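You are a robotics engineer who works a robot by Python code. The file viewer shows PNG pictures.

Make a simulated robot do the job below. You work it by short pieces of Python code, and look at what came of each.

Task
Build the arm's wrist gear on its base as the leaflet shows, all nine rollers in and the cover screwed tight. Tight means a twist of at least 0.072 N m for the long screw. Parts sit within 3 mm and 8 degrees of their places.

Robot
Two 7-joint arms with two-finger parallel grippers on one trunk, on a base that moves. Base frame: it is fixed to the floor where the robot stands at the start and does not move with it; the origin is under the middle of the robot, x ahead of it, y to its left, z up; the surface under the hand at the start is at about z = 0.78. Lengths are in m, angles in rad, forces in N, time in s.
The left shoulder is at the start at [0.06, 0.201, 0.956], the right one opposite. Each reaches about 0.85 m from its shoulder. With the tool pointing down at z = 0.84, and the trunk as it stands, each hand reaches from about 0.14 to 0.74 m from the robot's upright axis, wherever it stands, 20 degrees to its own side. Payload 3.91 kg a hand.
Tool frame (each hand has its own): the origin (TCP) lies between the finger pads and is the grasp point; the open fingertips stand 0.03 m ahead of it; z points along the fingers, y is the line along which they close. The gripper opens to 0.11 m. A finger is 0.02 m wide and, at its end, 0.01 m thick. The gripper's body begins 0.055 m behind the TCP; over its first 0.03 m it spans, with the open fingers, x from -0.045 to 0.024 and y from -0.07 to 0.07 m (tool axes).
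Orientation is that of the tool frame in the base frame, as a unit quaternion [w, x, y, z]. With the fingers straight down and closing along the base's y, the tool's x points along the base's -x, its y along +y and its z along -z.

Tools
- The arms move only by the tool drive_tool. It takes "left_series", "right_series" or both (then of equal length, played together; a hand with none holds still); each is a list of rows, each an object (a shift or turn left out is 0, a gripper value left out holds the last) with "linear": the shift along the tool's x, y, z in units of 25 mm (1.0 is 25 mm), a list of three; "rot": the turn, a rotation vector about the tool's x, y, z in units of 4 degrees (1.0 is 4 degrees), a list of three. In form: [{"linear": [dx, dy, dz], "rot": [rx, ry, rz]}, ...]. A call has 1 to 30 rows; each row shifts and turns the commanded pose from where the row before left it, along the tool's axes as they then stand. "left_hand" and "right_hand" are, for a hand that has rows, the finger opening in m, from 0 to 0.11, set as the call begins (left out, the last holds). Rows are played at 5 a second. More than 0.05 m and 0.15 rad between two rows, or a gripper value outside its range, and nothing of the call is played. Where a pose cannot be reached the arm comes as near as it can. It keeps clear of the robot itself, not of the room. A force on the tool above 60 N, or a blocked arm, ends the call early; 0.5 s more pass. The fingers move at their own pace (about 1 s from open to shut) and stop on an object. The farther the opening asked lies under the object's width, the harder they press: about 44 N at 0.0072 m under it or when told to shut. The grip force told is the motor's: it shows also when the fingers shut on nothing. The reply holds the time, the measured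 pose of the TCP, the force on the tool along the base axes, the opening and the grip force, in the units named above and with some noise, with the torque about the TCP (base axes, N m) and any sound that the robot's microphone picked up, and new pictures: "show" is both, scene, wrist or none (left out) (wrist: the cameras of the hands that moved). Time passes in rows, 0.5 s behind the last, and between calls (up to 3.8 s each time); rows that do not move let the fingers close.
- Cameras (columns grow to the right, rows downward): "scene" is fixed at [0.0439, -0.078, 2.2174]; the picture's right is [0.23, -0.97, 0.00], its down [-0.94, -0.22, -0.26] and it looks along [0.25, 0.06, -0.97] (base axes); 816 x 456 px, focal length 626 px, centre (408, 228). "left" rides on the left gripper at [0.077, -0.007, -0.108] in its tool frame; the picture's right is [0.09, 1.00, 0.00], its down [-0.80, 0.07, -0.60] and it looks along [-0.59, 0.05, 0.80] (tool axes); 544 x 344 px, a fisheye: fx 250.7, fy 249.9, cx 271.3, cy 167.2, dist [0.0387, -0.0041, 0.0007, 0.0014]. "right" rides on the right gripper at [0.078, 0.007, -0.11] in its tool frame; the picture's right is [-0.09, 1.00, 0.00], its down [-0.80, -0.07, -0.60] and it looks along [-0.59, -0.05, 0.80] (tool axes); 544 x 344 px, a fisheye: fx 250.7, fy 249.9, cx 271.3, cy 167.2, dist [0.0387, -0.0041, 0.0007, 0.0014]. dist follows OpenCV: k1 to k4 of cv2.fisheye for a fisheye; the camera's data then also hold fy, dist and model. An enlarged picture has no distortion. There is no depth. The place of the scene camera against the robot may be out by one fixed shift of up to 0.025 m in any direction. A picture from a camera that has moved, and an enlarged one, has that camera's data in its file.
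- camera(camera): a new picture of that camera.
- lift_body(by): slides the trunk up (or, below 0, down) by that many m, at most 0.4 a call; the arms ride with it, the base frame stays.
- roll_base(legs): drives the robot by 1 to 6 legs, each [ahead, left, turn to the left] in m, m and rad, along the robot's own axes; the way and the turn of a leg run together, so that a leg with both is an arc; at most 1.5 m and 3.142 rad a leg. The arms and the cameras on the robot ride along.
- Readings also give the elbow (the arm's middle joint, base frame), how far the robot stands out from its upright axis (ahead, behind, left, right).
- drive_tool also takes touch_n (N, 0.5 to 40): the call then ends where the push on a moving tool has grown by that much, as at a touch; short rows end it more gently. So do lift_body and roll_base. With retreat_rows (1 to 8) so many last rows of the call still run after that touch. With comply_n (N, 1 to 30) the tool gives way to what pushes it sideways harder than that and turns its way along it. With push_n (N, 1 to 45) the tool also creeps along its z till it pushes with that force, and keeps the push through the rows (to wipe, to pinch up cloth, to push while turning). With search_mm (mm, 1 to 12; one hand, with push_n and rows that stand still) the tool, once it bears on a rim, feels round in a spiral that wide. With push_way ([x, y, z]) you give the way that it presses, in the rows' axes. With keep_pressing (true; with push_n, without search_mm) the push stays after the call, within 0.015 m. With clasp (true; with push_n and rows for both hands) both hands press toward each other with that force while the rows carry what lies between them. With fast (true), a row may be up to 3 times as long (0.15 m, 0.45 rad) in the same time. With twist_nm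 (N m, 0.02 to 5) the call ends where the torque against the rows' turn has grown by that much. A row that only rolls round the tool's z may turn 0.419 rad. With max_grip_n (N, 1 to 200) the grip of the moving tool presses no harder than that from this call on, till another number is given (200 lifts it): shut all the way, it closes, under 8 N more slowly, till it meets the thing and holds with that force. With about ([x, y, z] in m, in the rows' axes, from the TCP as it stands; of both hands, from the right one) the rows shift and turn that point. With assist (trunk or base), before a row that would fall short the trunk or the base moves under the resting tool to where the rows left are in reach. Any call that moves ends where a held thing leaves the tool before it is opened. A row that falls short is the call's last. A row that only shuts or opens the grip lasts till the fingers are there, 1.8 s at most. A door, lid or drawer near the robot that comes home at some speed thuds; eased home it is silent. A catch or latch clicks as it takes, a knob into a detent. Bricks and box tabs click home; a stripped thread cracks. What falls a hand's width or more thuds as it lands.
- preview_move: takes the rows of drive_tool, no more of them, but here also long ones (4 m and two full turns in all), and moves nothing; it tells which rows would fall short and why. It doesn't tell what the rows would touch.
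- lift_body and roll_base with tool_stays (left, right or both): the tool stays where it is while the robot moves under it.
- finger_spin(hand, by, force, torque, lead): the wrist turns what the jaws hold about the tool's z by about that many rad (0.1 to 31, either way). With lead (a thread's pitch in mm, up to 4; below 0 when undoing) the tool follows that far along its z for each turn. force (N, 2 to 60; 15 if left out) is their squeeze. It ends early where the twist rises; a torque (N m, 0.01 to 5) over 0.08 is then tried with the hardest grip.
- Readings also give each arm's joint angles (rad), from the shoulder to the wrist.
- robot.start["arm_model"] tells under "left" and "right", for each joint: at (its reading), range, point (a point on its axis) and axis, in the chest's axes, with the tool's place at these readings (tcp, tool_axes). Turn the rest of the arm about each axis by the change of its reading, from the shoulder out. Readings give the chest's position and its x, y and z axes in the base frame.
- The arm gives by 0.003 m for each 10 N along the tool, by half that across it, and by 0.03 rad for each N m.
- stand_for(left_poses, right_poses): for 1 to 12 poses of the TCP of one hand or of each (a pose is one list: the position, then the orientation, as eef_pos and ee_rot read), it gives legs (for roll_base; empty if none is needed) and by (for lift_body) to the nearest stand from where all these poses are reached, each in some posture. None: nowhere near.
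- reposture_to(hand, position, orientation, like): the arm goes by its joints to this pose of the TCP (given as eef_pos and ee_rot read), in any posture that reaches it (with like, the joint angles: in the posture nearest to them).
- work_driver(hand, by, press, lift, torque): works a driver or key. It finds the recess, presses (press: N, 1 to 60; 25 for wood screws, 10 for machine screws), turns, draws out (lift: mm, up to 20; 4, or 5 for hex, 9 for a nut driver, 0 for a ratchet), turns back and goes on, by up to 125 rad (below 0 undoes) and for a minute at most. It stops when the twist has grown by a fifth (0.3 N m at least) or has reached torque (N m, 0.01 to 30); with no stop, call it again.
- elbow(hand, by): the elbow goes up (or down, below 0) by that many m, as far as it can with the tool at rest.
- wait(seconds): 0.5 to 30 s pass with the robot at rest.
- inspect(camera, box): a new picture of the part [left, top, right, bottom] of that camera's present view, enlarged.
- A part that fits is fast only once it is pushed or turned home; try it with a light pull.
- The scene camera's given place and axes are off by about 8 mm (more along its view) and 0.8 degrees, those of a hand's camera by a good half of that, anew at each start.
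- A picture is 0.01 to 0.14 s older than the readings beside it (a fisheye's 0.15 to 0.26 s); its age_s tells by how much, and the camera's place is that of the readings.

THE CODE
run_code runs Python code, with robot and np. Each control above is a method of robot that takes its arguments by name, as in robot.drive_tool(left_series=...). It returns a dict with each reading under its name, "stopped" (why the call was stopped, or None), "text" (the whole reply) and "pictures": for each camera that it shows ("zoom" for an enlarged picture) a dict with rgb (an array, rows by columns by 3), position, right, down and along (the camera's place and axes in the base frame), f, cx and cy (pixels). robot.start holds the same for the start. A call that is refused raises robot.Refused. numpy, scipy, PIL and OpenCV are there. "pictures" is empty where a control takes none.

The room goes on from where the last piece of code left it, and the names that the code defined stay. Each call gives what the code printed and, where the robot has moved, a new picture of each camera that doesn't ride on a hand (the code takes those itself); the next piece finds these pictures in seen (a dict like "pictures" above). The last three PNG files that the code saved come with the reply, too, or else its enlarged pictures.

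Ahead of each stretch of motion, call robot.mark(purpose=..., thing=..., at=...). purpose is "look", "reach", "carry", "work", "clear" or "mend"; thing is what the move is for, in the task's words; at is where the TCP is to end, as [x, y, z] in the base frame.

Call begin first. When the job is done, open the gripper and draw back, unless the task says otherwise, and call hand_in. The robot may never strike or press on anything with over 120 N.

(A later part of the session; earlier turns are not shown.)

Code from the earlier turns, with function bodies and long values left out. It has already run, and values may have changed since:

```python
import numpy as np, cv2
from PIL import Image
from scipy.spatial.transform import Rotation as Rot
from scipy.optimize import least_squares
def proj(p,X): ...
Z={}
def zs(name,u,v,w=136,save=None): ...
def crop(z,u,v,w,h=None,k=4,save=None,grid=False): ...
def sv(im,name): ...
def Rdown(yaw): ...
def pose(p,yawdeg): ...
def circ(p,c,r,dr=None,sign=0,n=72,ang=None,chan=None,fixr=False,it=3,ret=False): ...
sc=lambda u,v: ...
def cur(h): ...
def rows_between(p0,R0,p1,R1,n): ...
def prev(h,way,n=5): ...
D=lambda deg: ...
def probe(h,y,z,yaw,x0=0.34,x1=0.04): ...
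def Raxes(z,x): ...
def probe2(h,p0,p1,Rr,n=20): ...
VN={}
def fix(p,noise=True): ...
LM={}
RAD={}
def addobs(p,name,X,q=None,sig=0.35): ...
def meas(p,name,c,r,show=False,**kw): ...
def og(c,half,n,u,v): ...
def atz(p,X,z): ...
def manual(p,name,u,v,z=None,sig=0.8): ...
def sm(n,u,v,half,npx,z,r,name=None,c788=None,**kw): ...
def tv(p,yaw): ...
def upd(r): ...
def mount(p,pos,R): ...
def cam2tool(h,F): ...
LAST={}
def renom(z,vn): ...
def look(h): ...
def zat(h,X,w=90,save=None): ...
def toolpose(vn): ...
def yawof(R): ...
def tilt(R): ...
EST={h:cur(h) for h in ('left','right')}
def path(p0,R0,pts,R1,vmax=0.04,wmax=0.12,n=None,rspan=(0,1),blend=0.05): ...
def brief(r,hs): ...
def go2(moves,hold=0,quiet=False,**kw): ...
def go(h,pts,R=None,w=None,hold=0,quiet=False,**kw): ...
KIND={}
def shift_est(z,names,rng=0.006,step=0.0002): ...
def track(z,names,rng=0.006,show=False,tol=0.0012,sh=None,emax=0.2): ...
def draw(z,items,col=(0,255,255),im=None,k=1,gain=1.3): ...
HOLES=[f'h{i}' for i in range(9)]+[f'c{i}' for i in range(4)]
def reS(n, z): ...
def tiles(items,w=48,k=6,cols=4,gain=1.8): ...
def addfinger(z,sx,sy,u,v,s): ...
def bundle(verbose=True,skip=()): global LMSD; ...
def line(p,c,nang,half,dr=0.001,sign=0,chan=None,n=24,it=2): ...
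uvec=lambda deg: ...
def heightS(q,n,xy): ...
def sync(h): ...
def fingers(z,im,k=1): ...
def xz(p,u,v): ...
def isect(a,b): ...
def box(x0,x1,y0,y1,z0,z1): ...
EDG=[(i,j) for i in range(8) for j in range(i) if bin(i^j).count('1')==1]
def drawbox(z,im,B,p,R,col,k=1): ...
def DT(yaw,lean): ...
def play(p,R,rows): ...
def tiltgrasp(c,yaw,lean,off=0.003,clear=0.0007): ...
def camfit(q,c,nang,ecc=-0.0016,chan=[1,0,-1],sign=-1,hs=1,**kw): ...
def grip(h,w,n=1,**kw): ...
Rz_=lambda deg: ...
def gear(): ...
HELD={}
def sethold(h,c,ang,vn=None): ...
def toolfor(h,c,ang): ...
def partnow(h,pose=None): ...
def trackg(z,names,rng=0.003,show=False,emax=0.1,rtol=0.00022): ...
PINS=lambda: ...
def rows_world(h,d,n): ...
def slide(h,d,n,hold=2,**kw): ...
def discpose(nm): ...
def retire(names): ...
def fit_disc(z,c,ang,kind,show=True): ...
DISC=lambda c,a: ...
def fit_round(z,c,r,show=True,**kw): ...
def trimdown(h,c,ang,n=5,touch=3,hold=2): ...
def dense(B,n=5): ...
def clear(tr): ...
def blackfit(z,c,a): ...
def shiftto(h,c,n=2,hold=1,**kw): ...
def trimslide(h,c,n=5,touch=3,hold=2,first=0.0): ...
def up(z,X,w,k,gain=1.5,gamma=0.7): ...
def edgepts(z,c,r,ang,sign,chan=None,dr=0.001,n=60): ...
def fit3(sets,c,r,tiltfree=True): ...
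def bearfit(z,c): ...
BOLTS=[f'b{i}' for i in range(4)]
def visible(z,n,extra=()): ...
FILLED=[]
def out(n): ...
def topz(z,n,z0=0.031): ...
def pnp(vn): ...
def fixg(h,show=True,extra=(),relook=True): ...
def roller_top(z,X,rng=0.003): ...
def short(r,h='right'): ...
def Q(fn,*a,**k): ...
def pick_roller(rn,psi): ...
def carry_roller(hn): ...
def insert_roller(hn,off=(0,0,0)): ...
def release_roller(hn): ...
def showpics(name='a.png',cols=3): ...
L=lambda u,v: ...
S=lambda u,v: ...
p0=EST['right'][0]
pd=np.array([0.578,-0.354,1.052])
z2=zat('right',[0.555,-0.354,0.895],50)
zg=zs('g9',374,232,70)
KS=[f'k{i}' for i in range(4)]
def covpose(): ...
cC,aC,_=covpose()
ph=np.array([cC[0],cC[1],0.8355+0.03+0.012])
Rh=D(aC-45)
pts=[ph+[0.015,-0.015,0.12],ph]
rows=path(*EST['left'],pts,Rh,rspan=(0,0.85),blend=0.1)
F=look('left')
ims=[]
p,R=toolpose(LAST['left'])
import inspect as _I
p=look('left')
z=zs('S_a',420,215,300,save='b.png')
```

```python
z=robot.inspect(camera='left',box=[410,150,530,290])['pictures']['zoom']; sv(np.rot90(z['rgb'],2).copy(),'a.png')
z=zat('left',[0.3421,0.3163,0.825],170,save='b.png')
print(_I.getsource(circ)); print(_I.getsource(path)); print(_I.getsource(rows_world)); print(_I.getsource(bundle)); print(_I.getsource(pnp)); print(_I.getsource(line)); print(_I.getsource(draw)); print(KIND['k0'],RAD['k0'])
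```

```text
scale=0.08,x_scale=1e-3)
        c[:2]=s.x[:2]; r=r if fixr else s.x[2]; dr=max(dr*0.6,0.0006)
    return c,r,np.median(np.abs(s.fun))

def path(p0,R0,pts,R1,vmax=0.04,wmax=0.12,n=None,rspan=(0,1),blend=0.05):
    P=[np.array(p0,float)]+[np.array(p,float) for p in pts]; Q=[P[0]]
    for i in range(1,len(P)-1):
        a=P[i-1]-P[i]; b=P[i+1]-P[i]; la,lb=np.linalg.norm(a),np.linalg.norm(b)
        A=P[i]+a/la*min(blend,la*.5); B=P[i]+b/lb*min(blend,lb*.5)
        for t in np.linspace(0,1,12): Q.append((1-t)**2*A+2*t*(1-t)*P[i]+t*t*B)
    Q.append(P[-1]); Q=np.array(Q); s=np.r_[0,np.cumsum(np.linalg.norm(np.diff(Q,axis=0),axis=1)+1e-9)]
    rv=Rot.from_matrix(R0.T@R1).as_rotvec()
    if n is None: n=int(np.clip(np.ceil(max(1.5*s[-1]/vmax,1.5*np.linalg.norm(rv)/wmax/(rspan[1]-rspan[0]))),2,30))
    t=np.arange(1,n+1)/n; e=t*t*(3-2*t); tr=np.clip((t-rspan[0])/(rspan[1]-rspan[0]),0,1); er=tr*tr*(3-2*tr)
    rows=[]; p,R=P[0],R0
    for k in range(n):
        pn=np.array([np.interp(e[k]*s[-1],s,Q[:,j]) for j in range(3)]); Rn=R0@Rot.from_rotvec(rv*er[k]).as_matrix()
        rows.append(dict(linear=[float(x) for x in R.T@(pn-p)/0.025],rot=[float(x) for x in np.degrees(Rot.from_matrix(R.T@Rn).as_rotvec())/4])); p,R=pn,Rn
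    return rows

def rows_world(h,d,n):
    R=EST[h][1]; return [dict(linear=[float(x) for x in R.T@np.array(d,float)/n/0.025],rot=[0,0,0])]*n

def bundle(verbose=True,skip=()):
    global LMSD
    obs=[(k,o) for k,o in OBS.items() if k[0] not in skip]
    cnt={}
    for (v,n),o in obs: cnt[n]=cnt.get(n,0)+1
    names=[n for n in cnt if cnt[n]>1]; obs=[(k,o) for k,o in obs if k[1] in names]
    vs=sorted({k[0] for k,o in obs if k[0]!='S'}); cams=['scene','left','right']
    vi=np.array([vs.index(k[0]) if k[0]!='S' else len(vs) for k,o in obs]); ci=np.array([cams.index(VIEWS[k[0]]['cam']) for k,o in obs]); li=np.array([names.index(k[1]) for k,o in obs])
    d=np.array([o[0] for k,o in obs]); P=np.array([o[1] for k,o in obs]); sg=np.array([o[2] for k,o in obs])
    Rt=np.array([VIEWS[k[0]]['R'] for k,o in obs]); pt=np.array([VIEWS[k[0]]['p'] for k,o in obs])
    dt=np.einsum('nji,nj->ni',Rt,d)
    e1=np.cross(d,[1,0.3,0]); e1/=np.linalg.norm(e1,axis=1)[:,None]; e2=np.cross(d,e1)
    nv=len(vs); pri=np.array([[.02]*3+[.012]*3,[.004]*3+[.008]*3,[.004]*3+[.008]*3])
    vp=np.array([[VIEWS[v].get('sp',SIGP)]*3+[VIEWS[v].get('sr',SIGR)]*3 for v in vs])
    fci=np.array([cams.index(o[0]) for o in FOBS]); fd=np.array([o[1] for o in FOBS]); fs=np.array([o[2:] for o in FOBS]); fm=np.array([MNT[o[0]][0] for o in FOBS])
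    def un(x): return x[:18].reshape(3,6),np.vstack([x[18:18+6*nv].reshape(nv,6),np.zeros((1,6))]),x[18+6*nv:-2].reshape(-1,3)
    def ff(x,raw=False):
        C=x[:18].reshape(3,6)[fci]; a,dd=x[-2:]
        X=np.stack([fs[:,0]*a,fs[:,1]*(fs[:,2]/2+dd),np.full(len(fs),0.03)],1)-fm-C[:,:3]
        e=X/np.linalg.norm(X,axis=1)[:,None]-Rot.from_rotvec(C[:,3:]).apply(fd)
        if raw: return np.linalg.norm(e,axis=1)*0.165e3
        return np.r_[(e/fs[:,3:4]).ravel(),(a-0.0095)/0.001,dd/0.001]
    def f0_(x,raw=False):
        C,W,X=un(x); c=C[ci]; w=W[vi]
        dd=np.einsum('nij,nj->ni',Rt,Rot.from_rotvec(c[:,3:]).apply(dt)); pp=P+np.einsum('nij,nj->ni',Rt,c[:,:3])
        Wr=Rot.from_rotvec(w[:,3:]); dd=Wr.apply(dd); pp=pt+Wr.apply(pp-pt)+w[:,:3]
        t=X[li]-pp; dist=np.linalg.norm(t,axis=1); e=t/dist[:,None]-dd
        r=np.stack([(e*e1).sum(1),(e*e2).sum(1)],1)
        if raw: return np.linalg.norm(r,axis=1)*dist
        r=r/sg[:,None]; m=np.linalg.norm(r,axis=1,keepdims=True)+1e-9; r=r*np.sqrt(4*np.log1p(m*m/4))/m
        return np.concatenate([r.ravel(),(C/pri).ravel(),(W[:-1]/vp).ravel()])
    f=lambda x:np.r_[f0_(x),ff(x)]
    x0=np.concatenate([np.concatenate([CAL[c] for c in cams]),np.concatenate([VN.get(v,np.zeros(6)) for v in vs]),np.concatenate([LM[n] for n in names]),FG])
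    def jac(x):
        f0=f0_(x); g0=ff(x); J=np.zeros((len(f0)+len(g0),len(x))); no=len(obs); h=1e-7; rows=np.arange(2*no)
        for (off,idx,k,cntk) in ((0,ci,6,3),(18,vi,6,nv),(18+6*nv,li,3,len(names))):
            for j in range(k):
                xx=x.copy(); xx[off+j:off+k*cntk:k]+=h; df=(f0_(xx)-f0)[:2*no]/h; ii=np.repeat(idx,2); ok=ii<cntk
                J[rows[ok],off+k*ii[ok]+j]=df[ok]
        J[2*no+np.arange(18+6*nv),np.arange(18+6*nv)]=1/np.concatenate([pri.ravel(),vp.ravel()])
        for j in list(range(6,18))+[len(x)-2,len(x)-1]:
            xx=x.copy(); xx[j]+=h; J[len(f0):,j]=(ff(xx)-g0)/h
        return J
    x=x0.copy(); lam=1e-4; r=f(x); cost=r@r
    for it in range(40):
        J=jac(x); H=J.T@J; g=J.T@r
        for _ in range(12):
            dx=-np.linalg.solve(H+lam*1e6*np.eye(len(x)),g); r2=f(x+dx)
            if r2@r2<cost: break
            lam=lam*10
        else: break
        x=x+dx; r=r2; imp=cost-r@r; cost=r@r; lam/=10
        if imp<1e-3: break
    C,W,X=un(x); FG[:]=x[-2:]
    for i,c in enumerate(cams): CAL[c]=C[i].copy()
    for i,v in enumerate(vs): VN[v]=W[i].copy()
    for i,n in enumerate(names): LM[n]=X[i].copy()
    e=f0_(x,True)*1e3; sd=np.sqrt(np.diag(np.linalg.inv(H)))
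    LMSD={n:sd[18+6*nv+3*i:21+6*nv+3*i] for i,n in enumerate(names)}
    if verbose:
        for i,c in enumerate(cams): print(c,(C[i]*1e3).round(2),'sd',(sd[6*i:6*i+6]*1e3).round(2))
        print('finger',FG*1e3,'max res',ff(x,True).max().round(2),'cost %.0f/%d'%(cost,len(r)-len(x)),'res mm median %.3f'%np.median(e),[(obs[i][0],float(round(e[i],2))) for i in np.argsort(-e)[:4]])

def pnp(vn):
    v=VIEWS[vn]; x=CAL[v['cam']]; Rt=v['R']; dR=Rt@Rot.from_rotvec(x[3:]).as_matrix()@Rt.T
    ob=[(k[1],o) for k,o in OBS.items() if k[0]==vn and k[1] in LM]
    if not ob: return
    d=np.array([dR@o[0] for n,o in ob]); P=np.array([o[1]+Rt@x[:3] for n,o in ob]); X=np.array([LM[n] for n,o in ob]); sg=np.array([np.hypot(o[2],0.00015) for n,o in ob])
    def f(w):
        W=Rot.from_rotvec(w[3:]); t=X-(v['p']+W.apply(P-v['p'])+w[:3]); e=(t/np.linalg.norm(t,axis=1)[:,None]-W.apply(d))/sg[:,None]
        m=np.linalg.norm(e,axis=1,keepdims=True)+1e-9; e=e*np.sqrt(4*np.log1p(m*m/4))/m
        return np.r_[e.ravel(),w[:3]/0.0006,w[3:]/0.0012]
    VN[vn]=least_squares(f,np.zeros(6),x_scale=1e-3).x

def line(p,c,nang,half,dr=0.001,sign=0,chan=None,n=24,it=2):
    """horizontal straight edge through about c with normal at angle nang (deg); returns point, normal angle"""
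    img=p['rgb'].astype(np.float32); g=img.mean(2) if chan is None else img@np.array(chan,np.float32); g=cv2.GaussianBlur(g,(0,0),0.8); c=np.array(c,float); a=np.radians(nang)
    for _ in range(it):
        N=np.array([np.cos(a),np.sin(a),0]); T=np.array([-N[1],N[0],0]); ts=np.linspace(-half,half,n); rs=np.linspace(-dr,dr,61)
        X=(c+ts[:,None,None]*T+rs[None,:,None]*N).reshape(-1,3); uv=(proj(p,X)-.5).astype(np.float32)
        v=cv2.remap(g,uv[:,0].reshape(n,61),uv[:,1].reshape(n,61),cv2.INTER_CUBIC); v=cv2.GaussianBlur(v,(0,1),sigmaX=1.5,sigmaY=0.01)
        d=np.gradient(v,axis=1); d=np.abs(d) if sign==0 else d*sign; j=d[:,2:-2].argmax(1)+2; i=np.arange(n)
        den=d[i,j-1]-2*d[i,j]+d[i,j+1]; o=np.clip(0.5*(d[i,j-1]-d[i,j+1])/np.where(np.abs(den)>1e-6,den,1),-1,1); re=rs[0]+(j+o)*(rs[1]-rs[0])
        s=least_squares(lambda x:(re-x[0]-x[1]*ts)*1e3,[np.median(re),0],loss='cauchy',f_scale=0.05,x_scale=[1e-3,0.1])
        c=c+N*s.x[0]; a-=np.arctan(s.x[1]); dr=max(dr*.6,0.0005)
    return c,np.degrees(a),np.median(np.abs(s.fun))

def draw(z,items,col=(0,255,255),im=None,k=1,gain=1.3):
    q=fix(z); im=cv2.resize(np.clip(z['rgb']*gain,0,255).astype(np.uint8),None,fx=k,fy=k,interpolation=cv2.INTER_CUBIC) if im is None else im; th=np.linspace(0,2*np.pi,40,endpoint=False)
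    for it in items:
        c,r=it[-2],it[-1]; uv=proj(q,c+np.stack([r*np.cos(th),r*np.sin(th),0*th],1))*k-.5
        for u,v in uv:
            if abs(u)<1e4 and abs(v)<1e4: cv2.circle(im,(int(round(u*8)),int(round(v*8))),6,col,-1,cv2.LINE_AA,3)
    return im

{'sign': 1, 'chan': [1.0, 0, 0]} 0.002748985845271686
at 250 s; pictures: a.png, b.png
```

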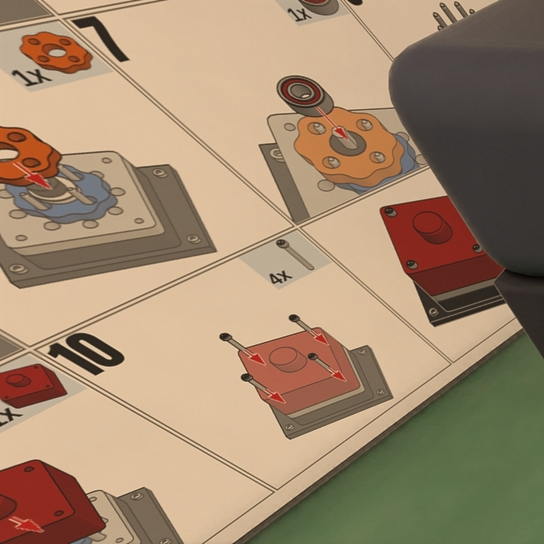

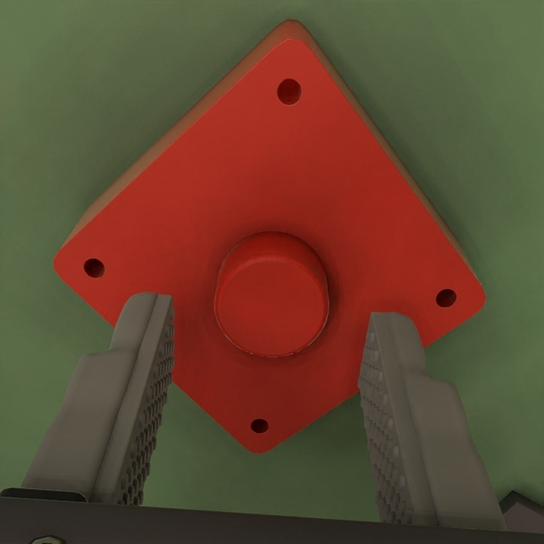

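```python
ok=track(z,KS,show=True); pnp(LAST['left']); print(VN[LAST['left']]*1e3, toolpose(LAST['left']))
sync('left'); print(EST['left'][0], yawof(EST['left'][1]), tilt(EST['left'][1]))
cC,aC,_=covpose()
robot.mark(purpose='reach',thing='red cover',at=[float(cC[0]),float(cC[1]),0.851])
d=np.array([cC[0],cC[1],0.851])-EST['left'][0]; print(d)
r=slide('left',d,5,hold=1,touch_n=5)
r=grip('left',0.0,2,max_grip_n=30)
F=look('left'); z=zat('left',[0.3421,0.3163,0.825],200,save='a.png')
```

```text
L9 k0 [-0.12 -0.38  0.  ] 2.74 0.087 
L9 k1 [-0.14 -0.36  0.  ] 2.78 0.052 
L9 k2 [-0.16 -0.37  0.  ] 2.82 0.046 
L9 k3 [-0.18 -0.34  0.  ] 2.76 0.054 
[ 0.139   0.3342 -0.0871  0.0578  0.0702  0.0271] (array([0.3422, 0.3158, 0.8792]), array([[-0.4568,  0.8896, -0.0017],
       [ 0.8896,  0.4568,  0.0012],
       [ 0.0019, -0.0009, -1.    ]]))
[0.3422 0.3158 0.8792] -62.821837910675065 [-0.0967  0.0702]
[-0.0001  0.0006 -0.0282]
left pos [0.3424 0.3155 0.8495] yaw -62.77 tilt [-0.16 -0.04] F [0.3, 0.6, 0.4] T [-0.03, 0.02, 0.03] w 0.0449 gf 0.0
t 251.2 stopped None trunk [-0.571, 0.019] {"left joints allow a turn about the tool's z of": [2.618, -5.585]}
left pos [0.3422 0.316  0.8498] yaw -62.77 tilt [-0.26  0.02] F [-0.2, 0.1, -0.4] T [0.08, -0.14, -0.02] w 0.0296 gf 26.6
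t 253.2 stopped None trunk [-0.571, 0.019] {'left_mean force': [0.15, -0.07, -0.11], 'right_mean force': [-0.03, 0.04, 0.08], "left joints allow a turn about the tool's z of": [2.618, -5.585]}
at 253 s; pictures: scene, a.png
```

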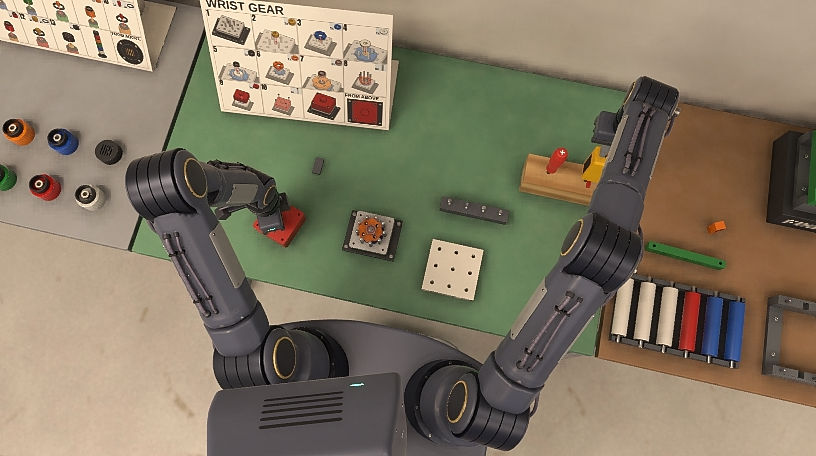

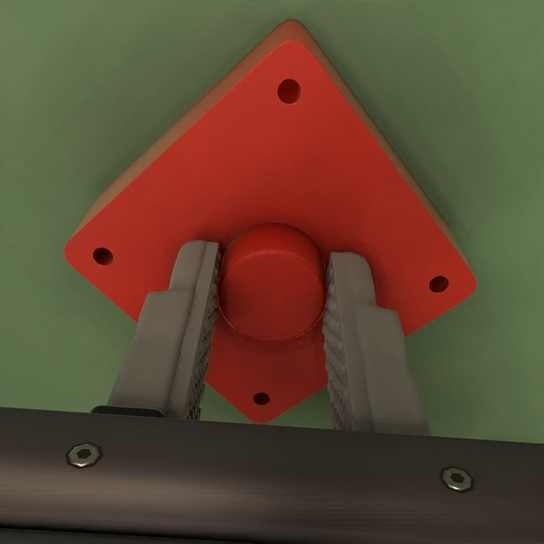

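```python
KLOC=np.array([Rz_(-aC)@(LM[n]-cC) for n in KS]); print((KLOC*1e3).round(2))
KLOC=np.sign(KLOC.round(3))*0.0344*np.array([1,1,0])
def covfit(h,c,ang,show=True,Rp=None):
    """6-dof cover pose from the 4 top holes in the last view"""
    Rp=Rz_(ang) if Rp is None else Rp; rays=[]
    for k in range(4):
        X=c+Rp@KLOC[k]; zz_=zat(h,X,70); q=fix(zz_)
        c1,r1,e1=circ(q,X,0.00278,dr=0.0018,**KIND['k0']); c1,r1,e1=circ(q,c1,0.00278,dr=0.0008,**KIND['k0'])
        if show: print(k,((c1-X)*1e3).round(2),round(r1*1e3,2),round(e1,3))
        if abs(r1-0.00278)<0.0004 and e1<0.15: d=c1-np.array(q['position']); rays.append((k,np.array(q['position']),d/np.linalg.norm(d)))
    def f(x):
        R=Rot.from_rotvec(x[3:]).as_matrix()@Rp; o=[]
        for k,P,d in rays:
            t=c+x[:3]+R@KLOC[k]-P; o+=list((t/np.linalg.norm(t)-d)/0.0004)
        return np.r_[o,x[2]/0.001,x[3:5]/0.02]
    s=least_squares(f,np.zeros(6),x_scale=1e-3); R=Rot.from_rotvec(s.x[3:]).as_matrix()@Rp
    if show: print('cover',c+s.x[:3],'yaw',np.degrees(np.arctan2(R[1,0],R[0,0])).round(2),'tilt',np.degrees(R[:2,2]).round(2),'cost',round(2*s.cost,2))
    return c+s.x[:3],R
cK2,RK=covfit('left',cC,aC)
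p,R=toolpose(LAST['left']); print(p,yawof(R),tilt(R)); 
GC,gy=gear(); print(GC,gy,[LM[n] for n in ['c0','c1','c2','c3']])
print(HOLES,BOLTS,FILLED)
```

```text
[[ 34.37 -34.4    0.1 ]
 [ 34.41  34.41  -0.  ]
 [-34.4   34.42  -0.09]
 [-34.38 -34.43  -0.01]]
0 [-1.17  1.25  0.  ] 2.79 0.03
1 [-1.31  0.94  0.  ] 2.79 0.014
2 [-0.97  0.78  0.  ] 2.83 0.015
3 [-0.81  1.08  0.  ] 2.82 0.021
cover [0.3412 0.317  0.8172] yaw -17.94 tilt [0.05 0.01] cost 0.78
[0.3417 0.3163 0.8503] -62.79114109609577 [-0.1839  0.1185]
[0.3603 0.098  0.8164] 0.01038282400437159 [array([0.3948, 0.0635, 0.8164]), array([0.3948, 0.1325, 0.8164]), array([0.3259, 0.1325, 0.8164]), array([0.3259, 0.0635, 0.8164])]
['h0', 'h1', 'h2', 'h3', 'h4', 'h5', 'h6', 'h7', 'h8', 'c0', 'c1', 'c2', 'c3'] ['b0', 'b1', 'b2', 'b3'] ['h4', 'h8', 'h3', 'h7', 'h0', 'h5', 'h1', 'h6', 'h2']
at 253 s; pictures: 779_zoom.png, 780_zoom.png, 781_zoom.png
```

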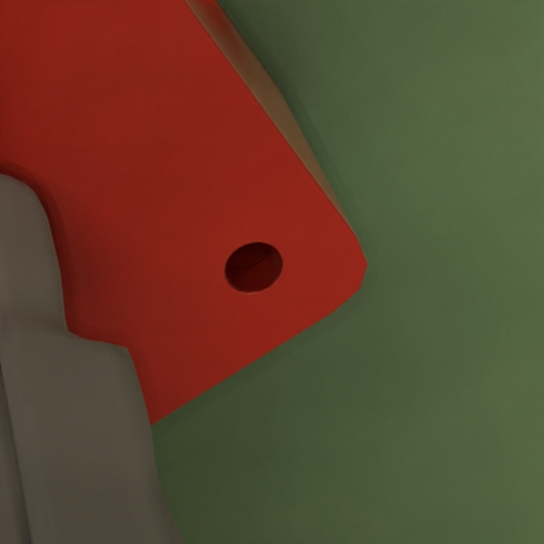

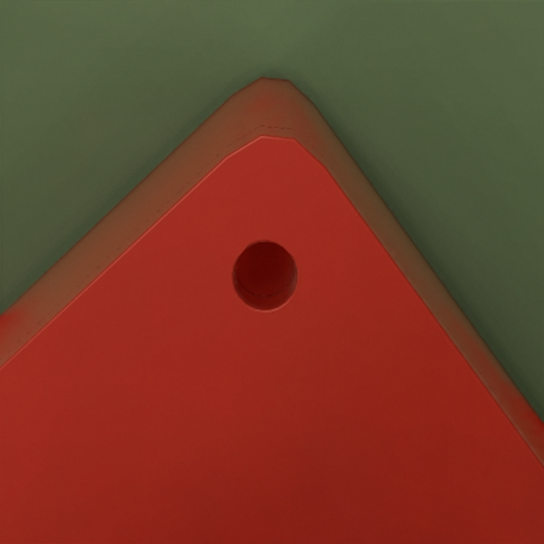

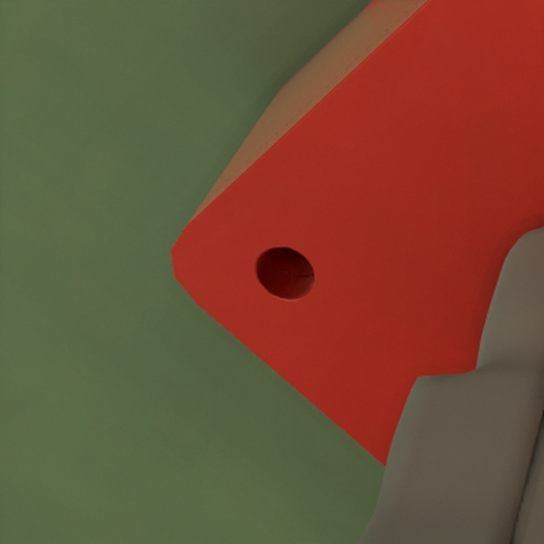

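```python
retire(KS)
GC=np.array([0.3603,0.098,0.8164]); gy=0.0
sethold('left',cK2,-17.94); print(HELD['left'][0]*1e3)
HC=0.0376
ph,Rh=toolfor('left',GC+[0,0,HC+0.0315+0.013],0.0); print(ph,yawof(Rh))
sync('left')
robot.mark(purpose='carry',thing='red cover',at=[float(ph[0]),float(ph[1]),float(GC[2]+HC+0.033)])
p0=EST['left'][0]
r=go('left',[[p0[0],p0[1]-0.005,ph[2]+0.008],ph],Rh,hold=2,vmax=0.03,rspan=(0.2,0.9),blend=0.06)
F=look('left'); z=zat('left',GC+[0,0,0.03],220,save='a.png'); print(partnow('left'))
z2=zs('S_b',374,225,136,save='b.png')
```

```text
[ 0.7249 -0.0271 33.13  ]
[0.361  0.0975 0.9316] -44.851141096095766
left pos [0.3603 0.0984 0.933 ] yaw -44.77 tilt [-0.24 -0.27] F [0.1, -0.3, -5.4] T [-0.01, -0.01, 0.02] w 0.0296 gf 26.6
t 256.7 stopped None trunk [-0.571, 0.019] {'left_mean force': [0.46, -0.14, -4.45], 'right_mean force': [-0.28, -0.12, 0.0], "left joints allow a turn about the tool's z of": [3.491, -4.363]}
(array([0.3599, 0.0992, 0.9003]), np.float64(0.015750418427853075), array([-0.0397,  0.2953]))
at 257 s; pictures: scene, a.png, b.png
```

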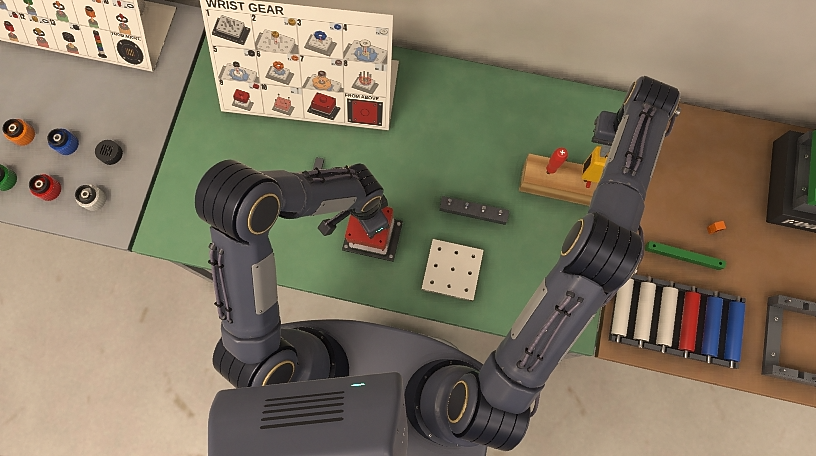

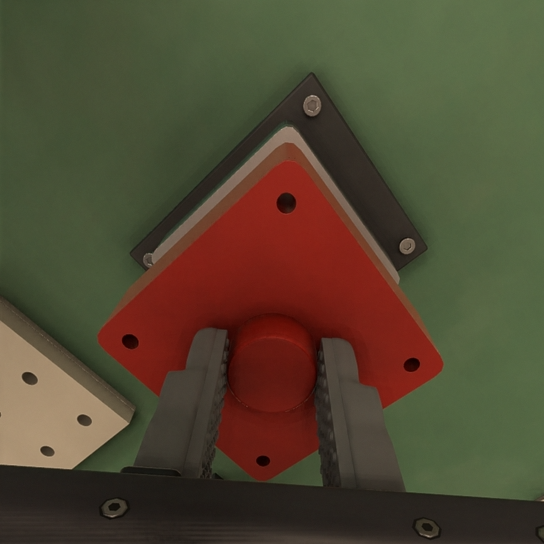

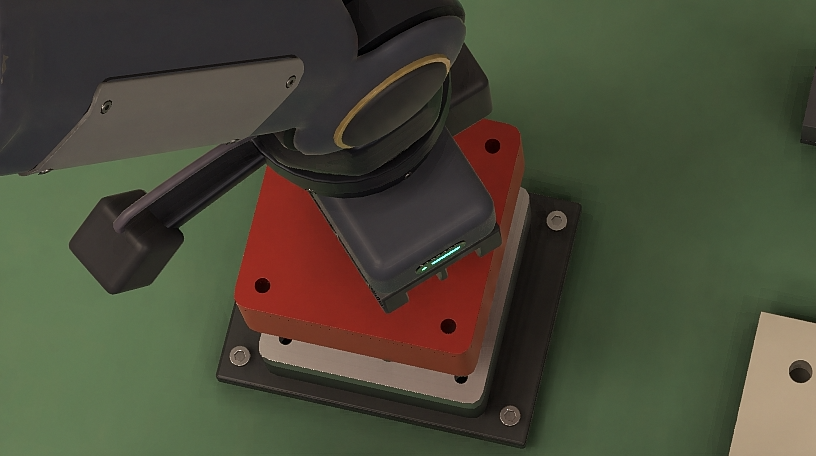

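```python
print([n for n in LM if not n.endswith('_old')]); print({n:LM[n].round(4) for n in BOLTS}); print(EDG if 'EDG' in globals() else None)
z2['view']='S'
def plate_edges(h,show=True,sides=((180,),(90,))):
    out=[]
    for ang in (180,90):
        N=uvec(ang); N=np.array([N[0],N[1],0]); T=np.array([-N[1],N[0],0])
        for t in (-0.02,0.02):
            c=GC+N*0.044+T*t; zz_=zat(h,c,80); q=fix(zz_)
            c1,a1,e1=line(q,c,ang,0.011,dr=0.0015,sign=-1)
            out.append((ang,t,(c1-GC)@N,a1,e1))
            if show: print('plate',ang,t,round((c1-GC)@N*1e3,2),round(a1,2),round(e1,3))
    return out
zg=fixg('left',relook=False,extra=[(GC[:2],0.05,0.86,0.90)])
plate_edges('left')
c,a,t=partnow('left'); cK3,RK=covfit('left',c,a)
q=fix(z2)
for k in (0,2,3):
    X=cK3+RK@KLOC[k]; c1,r1,e1=circ(q,X,0.00278,dr=0.0015,**KIND['k0']); print('scene',k,((c1-X)*1e3).round(2),round(r1*1e3,2),round(e1,3))
for n in ['b0','b2','b3']:
    c1,r1,e1=circ(q,LM[n],RAD[n],dr=0.0012,**KIND[n]); print('scene',n,((c1-LM[n])*1e3).round(2),round(r1*1e3,2),round(e1,3))
zz=zat('left',GC+[-0.04,0.04,0.01],90,save='a.png')
```

```text
['h0', 'h1', 'h2', 'h3', 'h4', 'h5', 'h6', 'h7', 'h8', 'c0', 'c1', 'c2', 'c3', 'wash', 'bear', 'r0', 'r1', 'r2', 'r3', 'r4', 'r5', 'r6', 'r7', 'r8', 's0', 's1', 's2', 's3', 'p0', 'p1', 'p2', 'p3', 'shaft', 'brass', 'black', 'blue', 'blue0', 'blue1', 'blue2', 'blue3', 'orange', 'orange0', 'orange1', 'orange2', 'orange3', 'b0', 'b1', 'b2', 'b3', '_', 'k0', 'k1', 'k2', 'k3']
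{'b0': array([0.4003, 0.0441, 0.7913]), 'b1': array([0.4003, 0.152 , 0.7915]), 'b2': array([0.3204, 0.1519, 0.7913]), 'b3': array([0.3204, 0.0441, 0.7912])}
[(1, 0), (2, 0), (3, 1), (3, 2), (4, 0), (5, 1), (5, 4), (6, 2), (6, 4), (7, 3), (7, 5), (7, 6)]
L11 fixed by ['b1', 'b2'] of 3 corr [ 0.3 -0.7  0.2]
plate 180 -0.02 43.89 180.05 0.025
plate 180 0.02 43.84 180.0 0.013
plate 90 -0.02 44.17 90.07 0.023
plate 90 0.02 44.1 90.0 0.014
0 [ 0.13 -0.16  0.  ] 2.8 0.023
1 [-0.05  0.03  0.  ] 2.81 0.017
2 [0.01 0.03 0.  ] 2.82 0.017
3 [ 0.09 -0.13  0.  ] 2.83 0.02
cover [0.3603 0.0985 0.9005] yaw -0.0 tilt [0.02 0.31] cost 0.44
scene 0 [-0.14 -0.3   0.  ] 2.77 0.092
scene 2 [-0.33 -0.09  0.  ] 2.75 0.085
scene 3 [-0.29 -0.22  0.  ] 2.77 0.079
scene b0 [-0.11 -0.13  0.  ] 4.02 0.077
scene b2 [-0.21 -0.06  0.  ] 3.97 0.066
scene b3 [-0.18 -0.11  0.  ] 4.02 0.062
at 257 s; pictures: a.png
```

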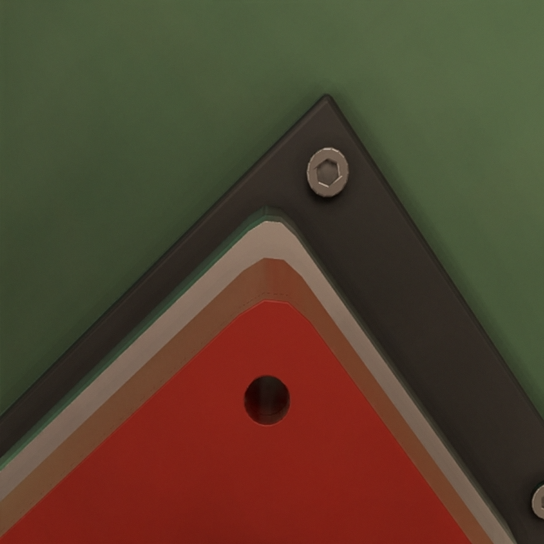

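```python
sethold('left',cK3,0.0)
r=trimslide('left',GC+[0,0.0001,HC+0.009],n=8,touch=3,hold=2,first=0.004)
def covcheck(save='a.png'):
    look('left'); fixg('left',relook=False,extra=[(GC[:2],0.05,0.83,0.87)])
    pe=plate_edges('left',show=False); print('plate edges',[round(x[2]*1e3,2) for x in pe])
    c,a,t=partnow('left'); cc,RR=covfit('left',c,a,show=False)
    print('cover',((cc-GC-[0,0,HC])*1e3).round(2),'yaw',np.degrees(np.arctan2(RR[1,0],RR[0,0])).round(2),'tilt',np.degrees(RR[:2,2]).round(2))
    zat('left',GC+[-0.03,0.03,0.01],130,save=save)
    z2=zs('S_b',374,228,100,save='b.png'); z2['view']='S'; q=fix(z2)
    for k in (0,2,3):
        X=cc+RR@KLOC[k]; c1,r1,e1=circ(q,X,0.00278,dr=0.0015,**KIND['k0']); print('scene',k,((c1-X)*1e3).round(2),round(r1*1e3,2),round(e1,3))
    return cc,RR
cK3,RK=covcheck()
```

```text
left pos [0.3591 0.0984 0.8952] yaw -44.77 tilt [-0.19 -0.17] F [0.1, 0.5, -4.5] T [0.08, -0.03, 0.0] w 0.0296 gf 26.4
t 259.1 stopped None trunk [-0.571, 0.019] {'left_mean force': [0.28, 0.84, -5.14], 'right_mean force': [-0.24, -0.1, 0.04], "left joints allow a turn about the tool's z of": [3.491, -4.538]}
L12 fixed by ['b1', 'b2'] of 2 corr [ 0.3 -0.5  0.2]
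plate edges [np.float64(44.69), np.float64(44.64), np.float64(44.0), np.float64(43.98)]
cover [-1.53 -0.62  8.65] yaw 0.02 tilt [-0.05  0.23]
scene 0 [-0.16 -0.36  0.  ] 2.85 0.099
scene 2 [-0.3 -0.2  0. ] 2.83 0.056
scene 3 [-0.47 -0.32  0.  ] 2.92 0.077
at 259 s; pictures: scene, a.png, b.png
```

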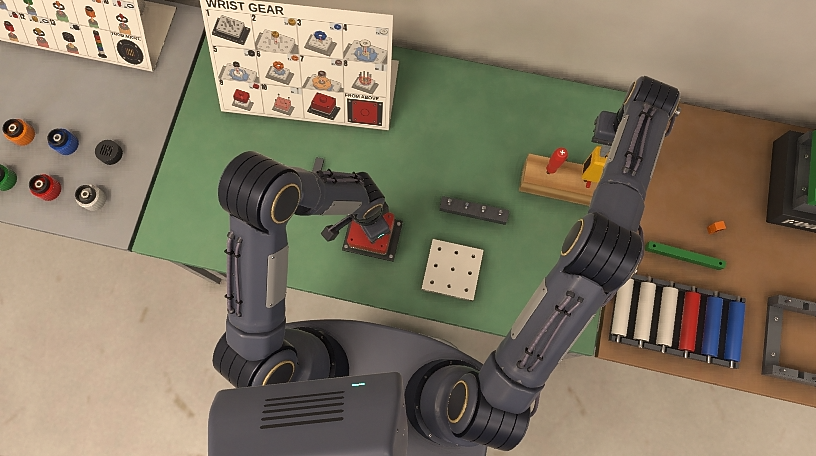

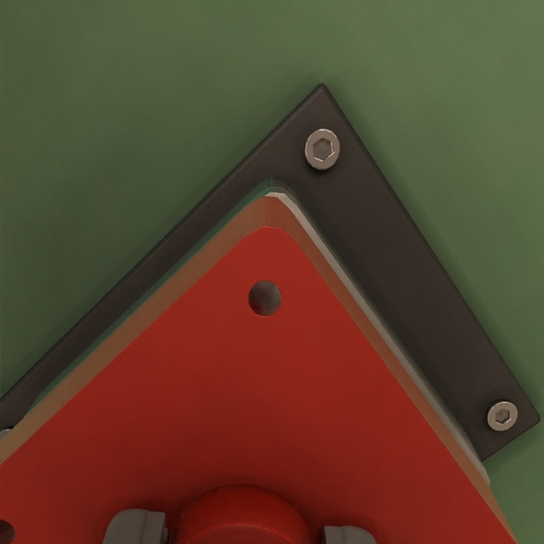

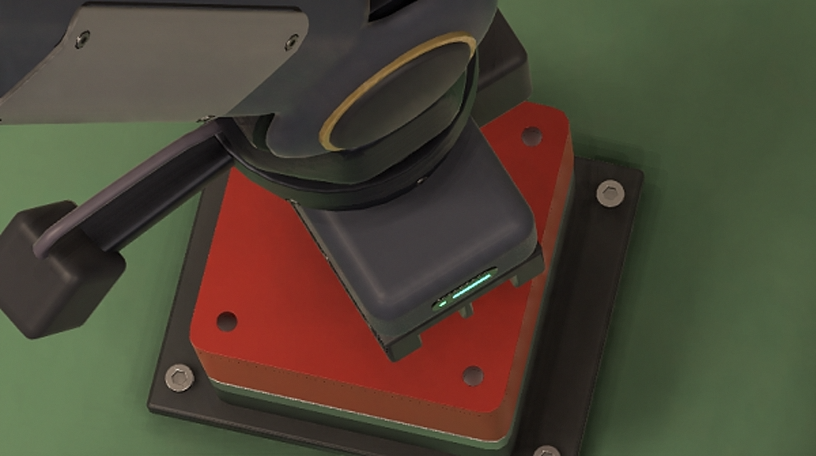

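```python
sethold('left',cK3,0.0); sync('left')
r=slide('left',[0.0013,0.0005,-0.0035],2,hold=2,touch_n=3)
cK3,RK=covcheck()
```

```text
left pos [0.3611 0.099  0.892 ] yaw -44.77 tilt [-0.24 -0.27] F [0.6, -0.6, -4.2] T [0.0, -0.01, -0.01] w 0.0296 gf 26.0
t 260.1 stopped None trunk [-0.571, 0.019] {'left_mean force': [0.17, 0.34, -4.19], 'right_mean force': [0.05, -0.25, 0.38], "left joints allow a turn about the tool's z of": [3.491, -4.538]}
L13 fixed by ['b1', 'b2'] of 2 corr [-0.2 -0.9 -0. ]
plate edges [np.float64(43.78), np.float64(43.82), np.float64(44.05), np.float64(44.03)]
cover [-0.22 -0.19  5.31] yaw -0.04 tilt [0.1  0.34]
scene 0 [ 0.15 -0.54  0.  ] 2.81 0.106
scene 2 [-0.13 -0.55  0.  ] 2.85 0.065
scene 3 [-0.22 -0.55  0.  ] 2.88 0.073
at 260 s; pictures: scene, a.png, b.png
```

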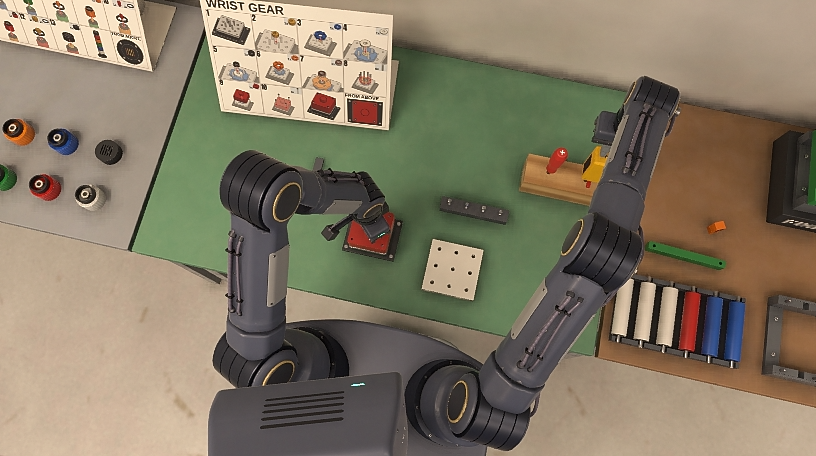

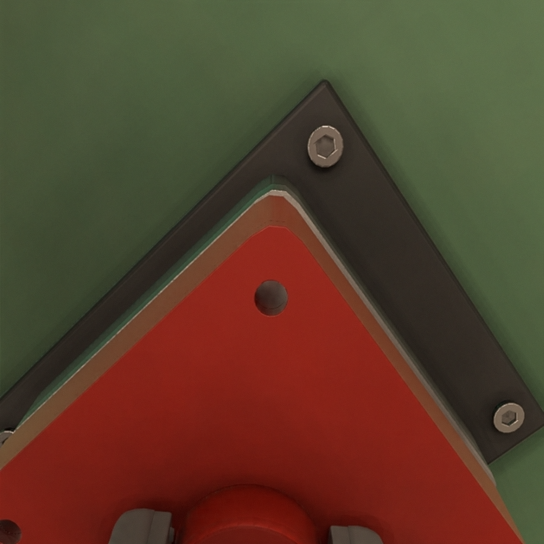

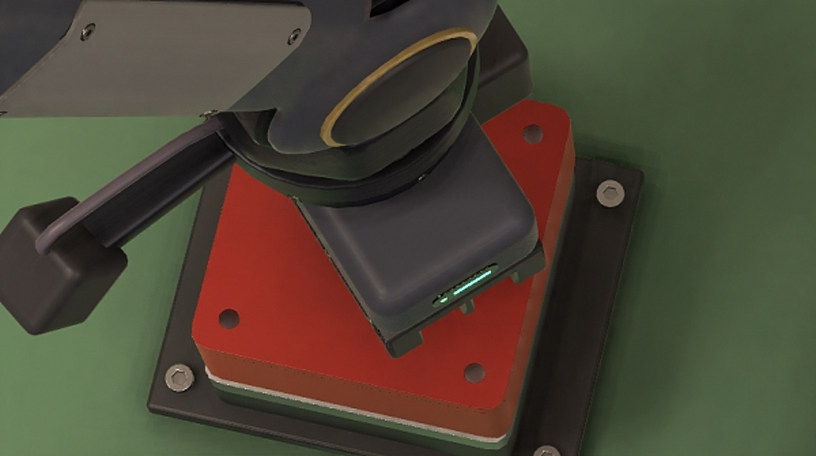

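```python
sethold('left',cK3,0.0); sync('left')
r=slide('left',[0.0003,0.0005,-0.0075],5,hold=2,touch_n=7)
cK3,RK=covcheck()
```

```text
left pos [0.3609 0.0979 0.8864] yaw -44.77 tilt [-0.24 -0.27] F [-1.0, 0.4, -3.5] T [-0.02, 0.0, -0.02] w 0.0296 gf 26.2
t 262.0 stopped stopped in row 7 (left hand): the force on the tool changed by as much as was asked; the commanded pose now lies on the row's line, as far along as the tool got trunk [-0.572, 0.018] {'left_mean force': [0.15, 0.74, 2.8], 'right_mean force': [-0.22, 0.95, -0.22], "left joints allow a turn about the tool's z of": [3.491, -4.538], 'stopped in row 7 (left hand)': "the force on the tool changed by as much as was asked; the commanded pose now lies on the row's line, as far along as the tool got"}
L14 fixed by ['b1', 'b2'] of 2 corr [0.7 0.1 0.2]
plate edges [np.float64(43.9), np.float64(43.82), np.float64(45.35), np.float64(44.0)]
cover [ 0.51 -0.73 -0.46] yaw -0.04 tilt [0.13 0.18]
scene 0 [-0.36 -0.27  0.  ] 2.93 0.102
scene 2 [-0.43 -0.14  0.  ] 2.85 0.055
scene 3 [-0.59 -0.36  0.  ] 2.94 0.091
at 262 s; pictures: scene, a.png, b.png
```

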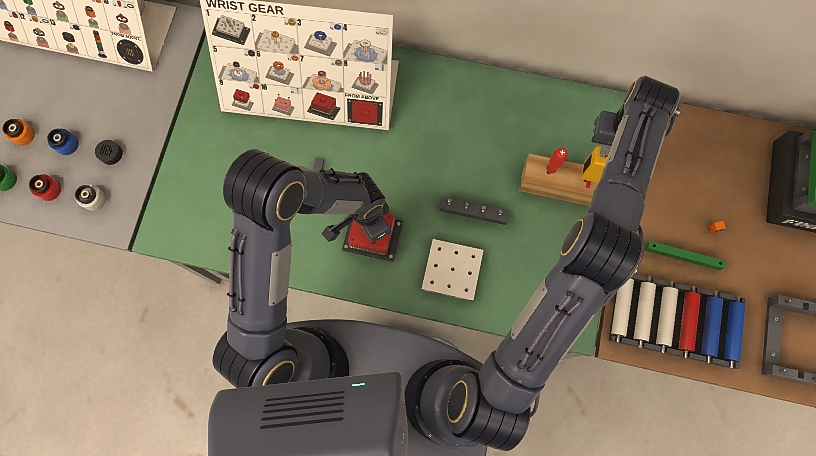

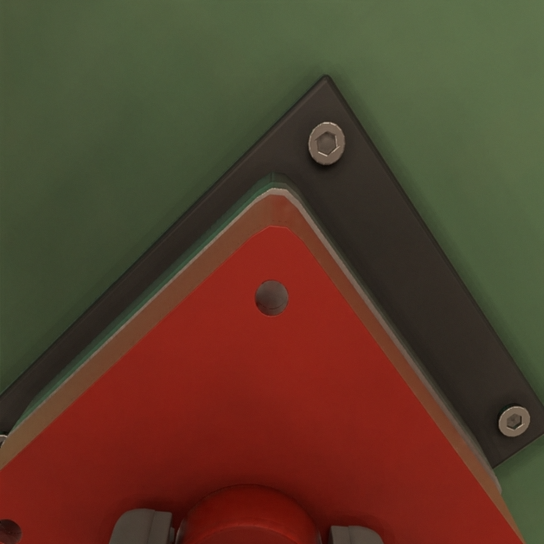

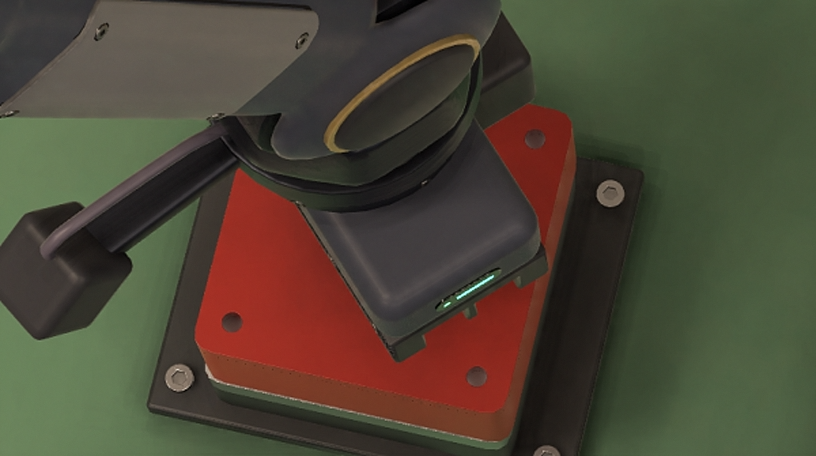

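```python
def rimprof(h,ang,t,w=50,z0=0.0):
    N=np.array([np.cos(np.radians(ang)),np.sin(np.radians(ang)),0]); T=np.array([-N[1],N[0],0]); c=GC+N*0.044+T*t+[0,0,z0]
    zz_=zat(h,c,w); q=fix(zz_); rs=np.linspace(-0.004,0.003,141); ts=np.linspace(-0.006,0.006,30)
    X=(c+ts[:,None,None]*T+rs[None,:,None]*N).reshape(-1,3); uv=(proj(q,X)-.5).astype(np.float32)
    v=cv2.remap(zz_['rgb'].astype(np.float32),uv[:,0].reshape(30,-1),uv[:,1].reshape(30,-1),cv2.INTER_CUBIC).mean(0)
    g=np.gradient(v,axis=0); m=np.linalg.norm(g,axis=1); pk=[i for i in range(2,139) if m[i]>=m[i-2:i+3].max() and m[i]>1.0]
    print(ang,t,[(round(44+rs[i]*1e3,2),g[i].round(1).tolist()) for i in pk]); return zz_
for ang in (180,90):
    for t in (-0.02,0.02): zz=rimprof('left',ang,t)
zz=zat('left',GC+[-0.04,0.04,0.005],50,save='a.png')
# cover top edges
for ang in (180,90):
    N=np.array([np.cos(np.radians(ang)),np.sin(np.radians(ang)),0]); c=GC+N*0.044+[0,0,HC-0.0004]; zz_=zat('left',c,100); c1,a1,e1=line(fix(zz_),c,ang,0.02,dr=0.002,sign=-1,chan=[1,-1,0]); print('top edge',ang,(c1-GC)@N*1e3,a1,e1,'rel. cover centre',(c1-cK3)@N*1e3)
zz=zat('left',cK3+KLOC[2],40,save='b.png')
```

```text
180 -0.02 [(np.float64(43.35), [5.400000095367432, 9.899999618530273, 11.199999809265137]), (np.float64(43.9), [-20.600000381469727, -12.800000190734863, -14.100000381469727]), (np.float64(44.65), [-3.299999952316284, -5.300000190734863, -4.199999809265137]), (np.float64(45.3), [-0.5, -0.800000011920929, -0.4000000059604645]), (np.float64(45.45), [-0.4000000059604645, -0.800000011920929, -0.4000000059604645]), (np.float64(45.9), [-2.9000000953674316, -5.400000095367432, -4.199999809265137]), (np.float64(46.7), [0.699999988079071, 0.699999988079071, 0.5])]
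180 0.02 [(np.float64(43.35), [1.2000000476837158, 4.099999904632568, 6.0]), (np.float64(43.85), [-12.699999809265137, -6.300000190734863, -7.800000190734863]), (np.float64(44.6), [-2.700000047683716, -4.400000095367432, -3.5999999046325684]), (np.float64(45.3), [-0.5, -0.800000011920929, -0.4000000059604645]), (np.float64(45.8), [-3.5999999046325684, -5.300000190734863, -4.300000190734863]), (np.float64(46.7), [0.800000011920929, 0.699999988079071, 0.6000000238418579])]
90 -0.02 [(np.float64(40.1), [-0.6000000238418579, 8.899999618530273, 7.099999904632568]), (np.float64(43.0), [-2.799999952316284, 3.0, 4.0]), (np.float64(43.75), [3.5999999046325684, 2.799999952316284, 2.4000000953674316]), (np.float64(44.05), [-8.399999618530273, -5.400000095367432, -5.400000095367432]), (np.float64(44.6), [-3.5, -3.5, -3.299999952316284]), (np.float64(45.4), [-4.300000190734863, -4.300000190734863, -3.5]), (np.float64(46.2), [0.699999988079071, 0.6000000238418579, 0.6000000238418579]), (np.float64(46.55), [0.699999988079071, 0.6000000238418579, 0.5]), (np.float64(46.8), [0.699999988079071, 0.6000000238418579, 0.6000000238418579])]
90 0.02 [(np.float64(40.15), [-1.0, 8.199999809265137, 6.5]), (np.float64(40.7), [0.30000001192092896, 0.800000011920929, 0.699999988079071]), (np.float64(43.0), [4.800000190734863, 11.5, 11.800000190734863]), (np.float64(43.7), [2.700000047683716, 1.7999999523162842, 1.600000023841858]), (np.float64(44.0), [-15.600000381469727, -12.0, -11.699999809265137]), (np.float64(44.55), [-5.099999904632568, -5.0, -4.599999904632568]), (np.float64(45.35), [-2.5999999046325684, -2.9000000953674316, -2.200000047683716]), (np.float64(46.1), [0.699999988079071, 0.6000000238418579, 0.6000000238418579])]
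top edge 180 43.30782820276252 180.0256945200013 0.010118764653679335 rel. cover centre 43.82107026479171
top edge 90 43.12181421605915 90.00590355165143 0.008600590996104048 rel. cover centre 43.848076417752594
at 262 s; pictures: a.png, b.png
```

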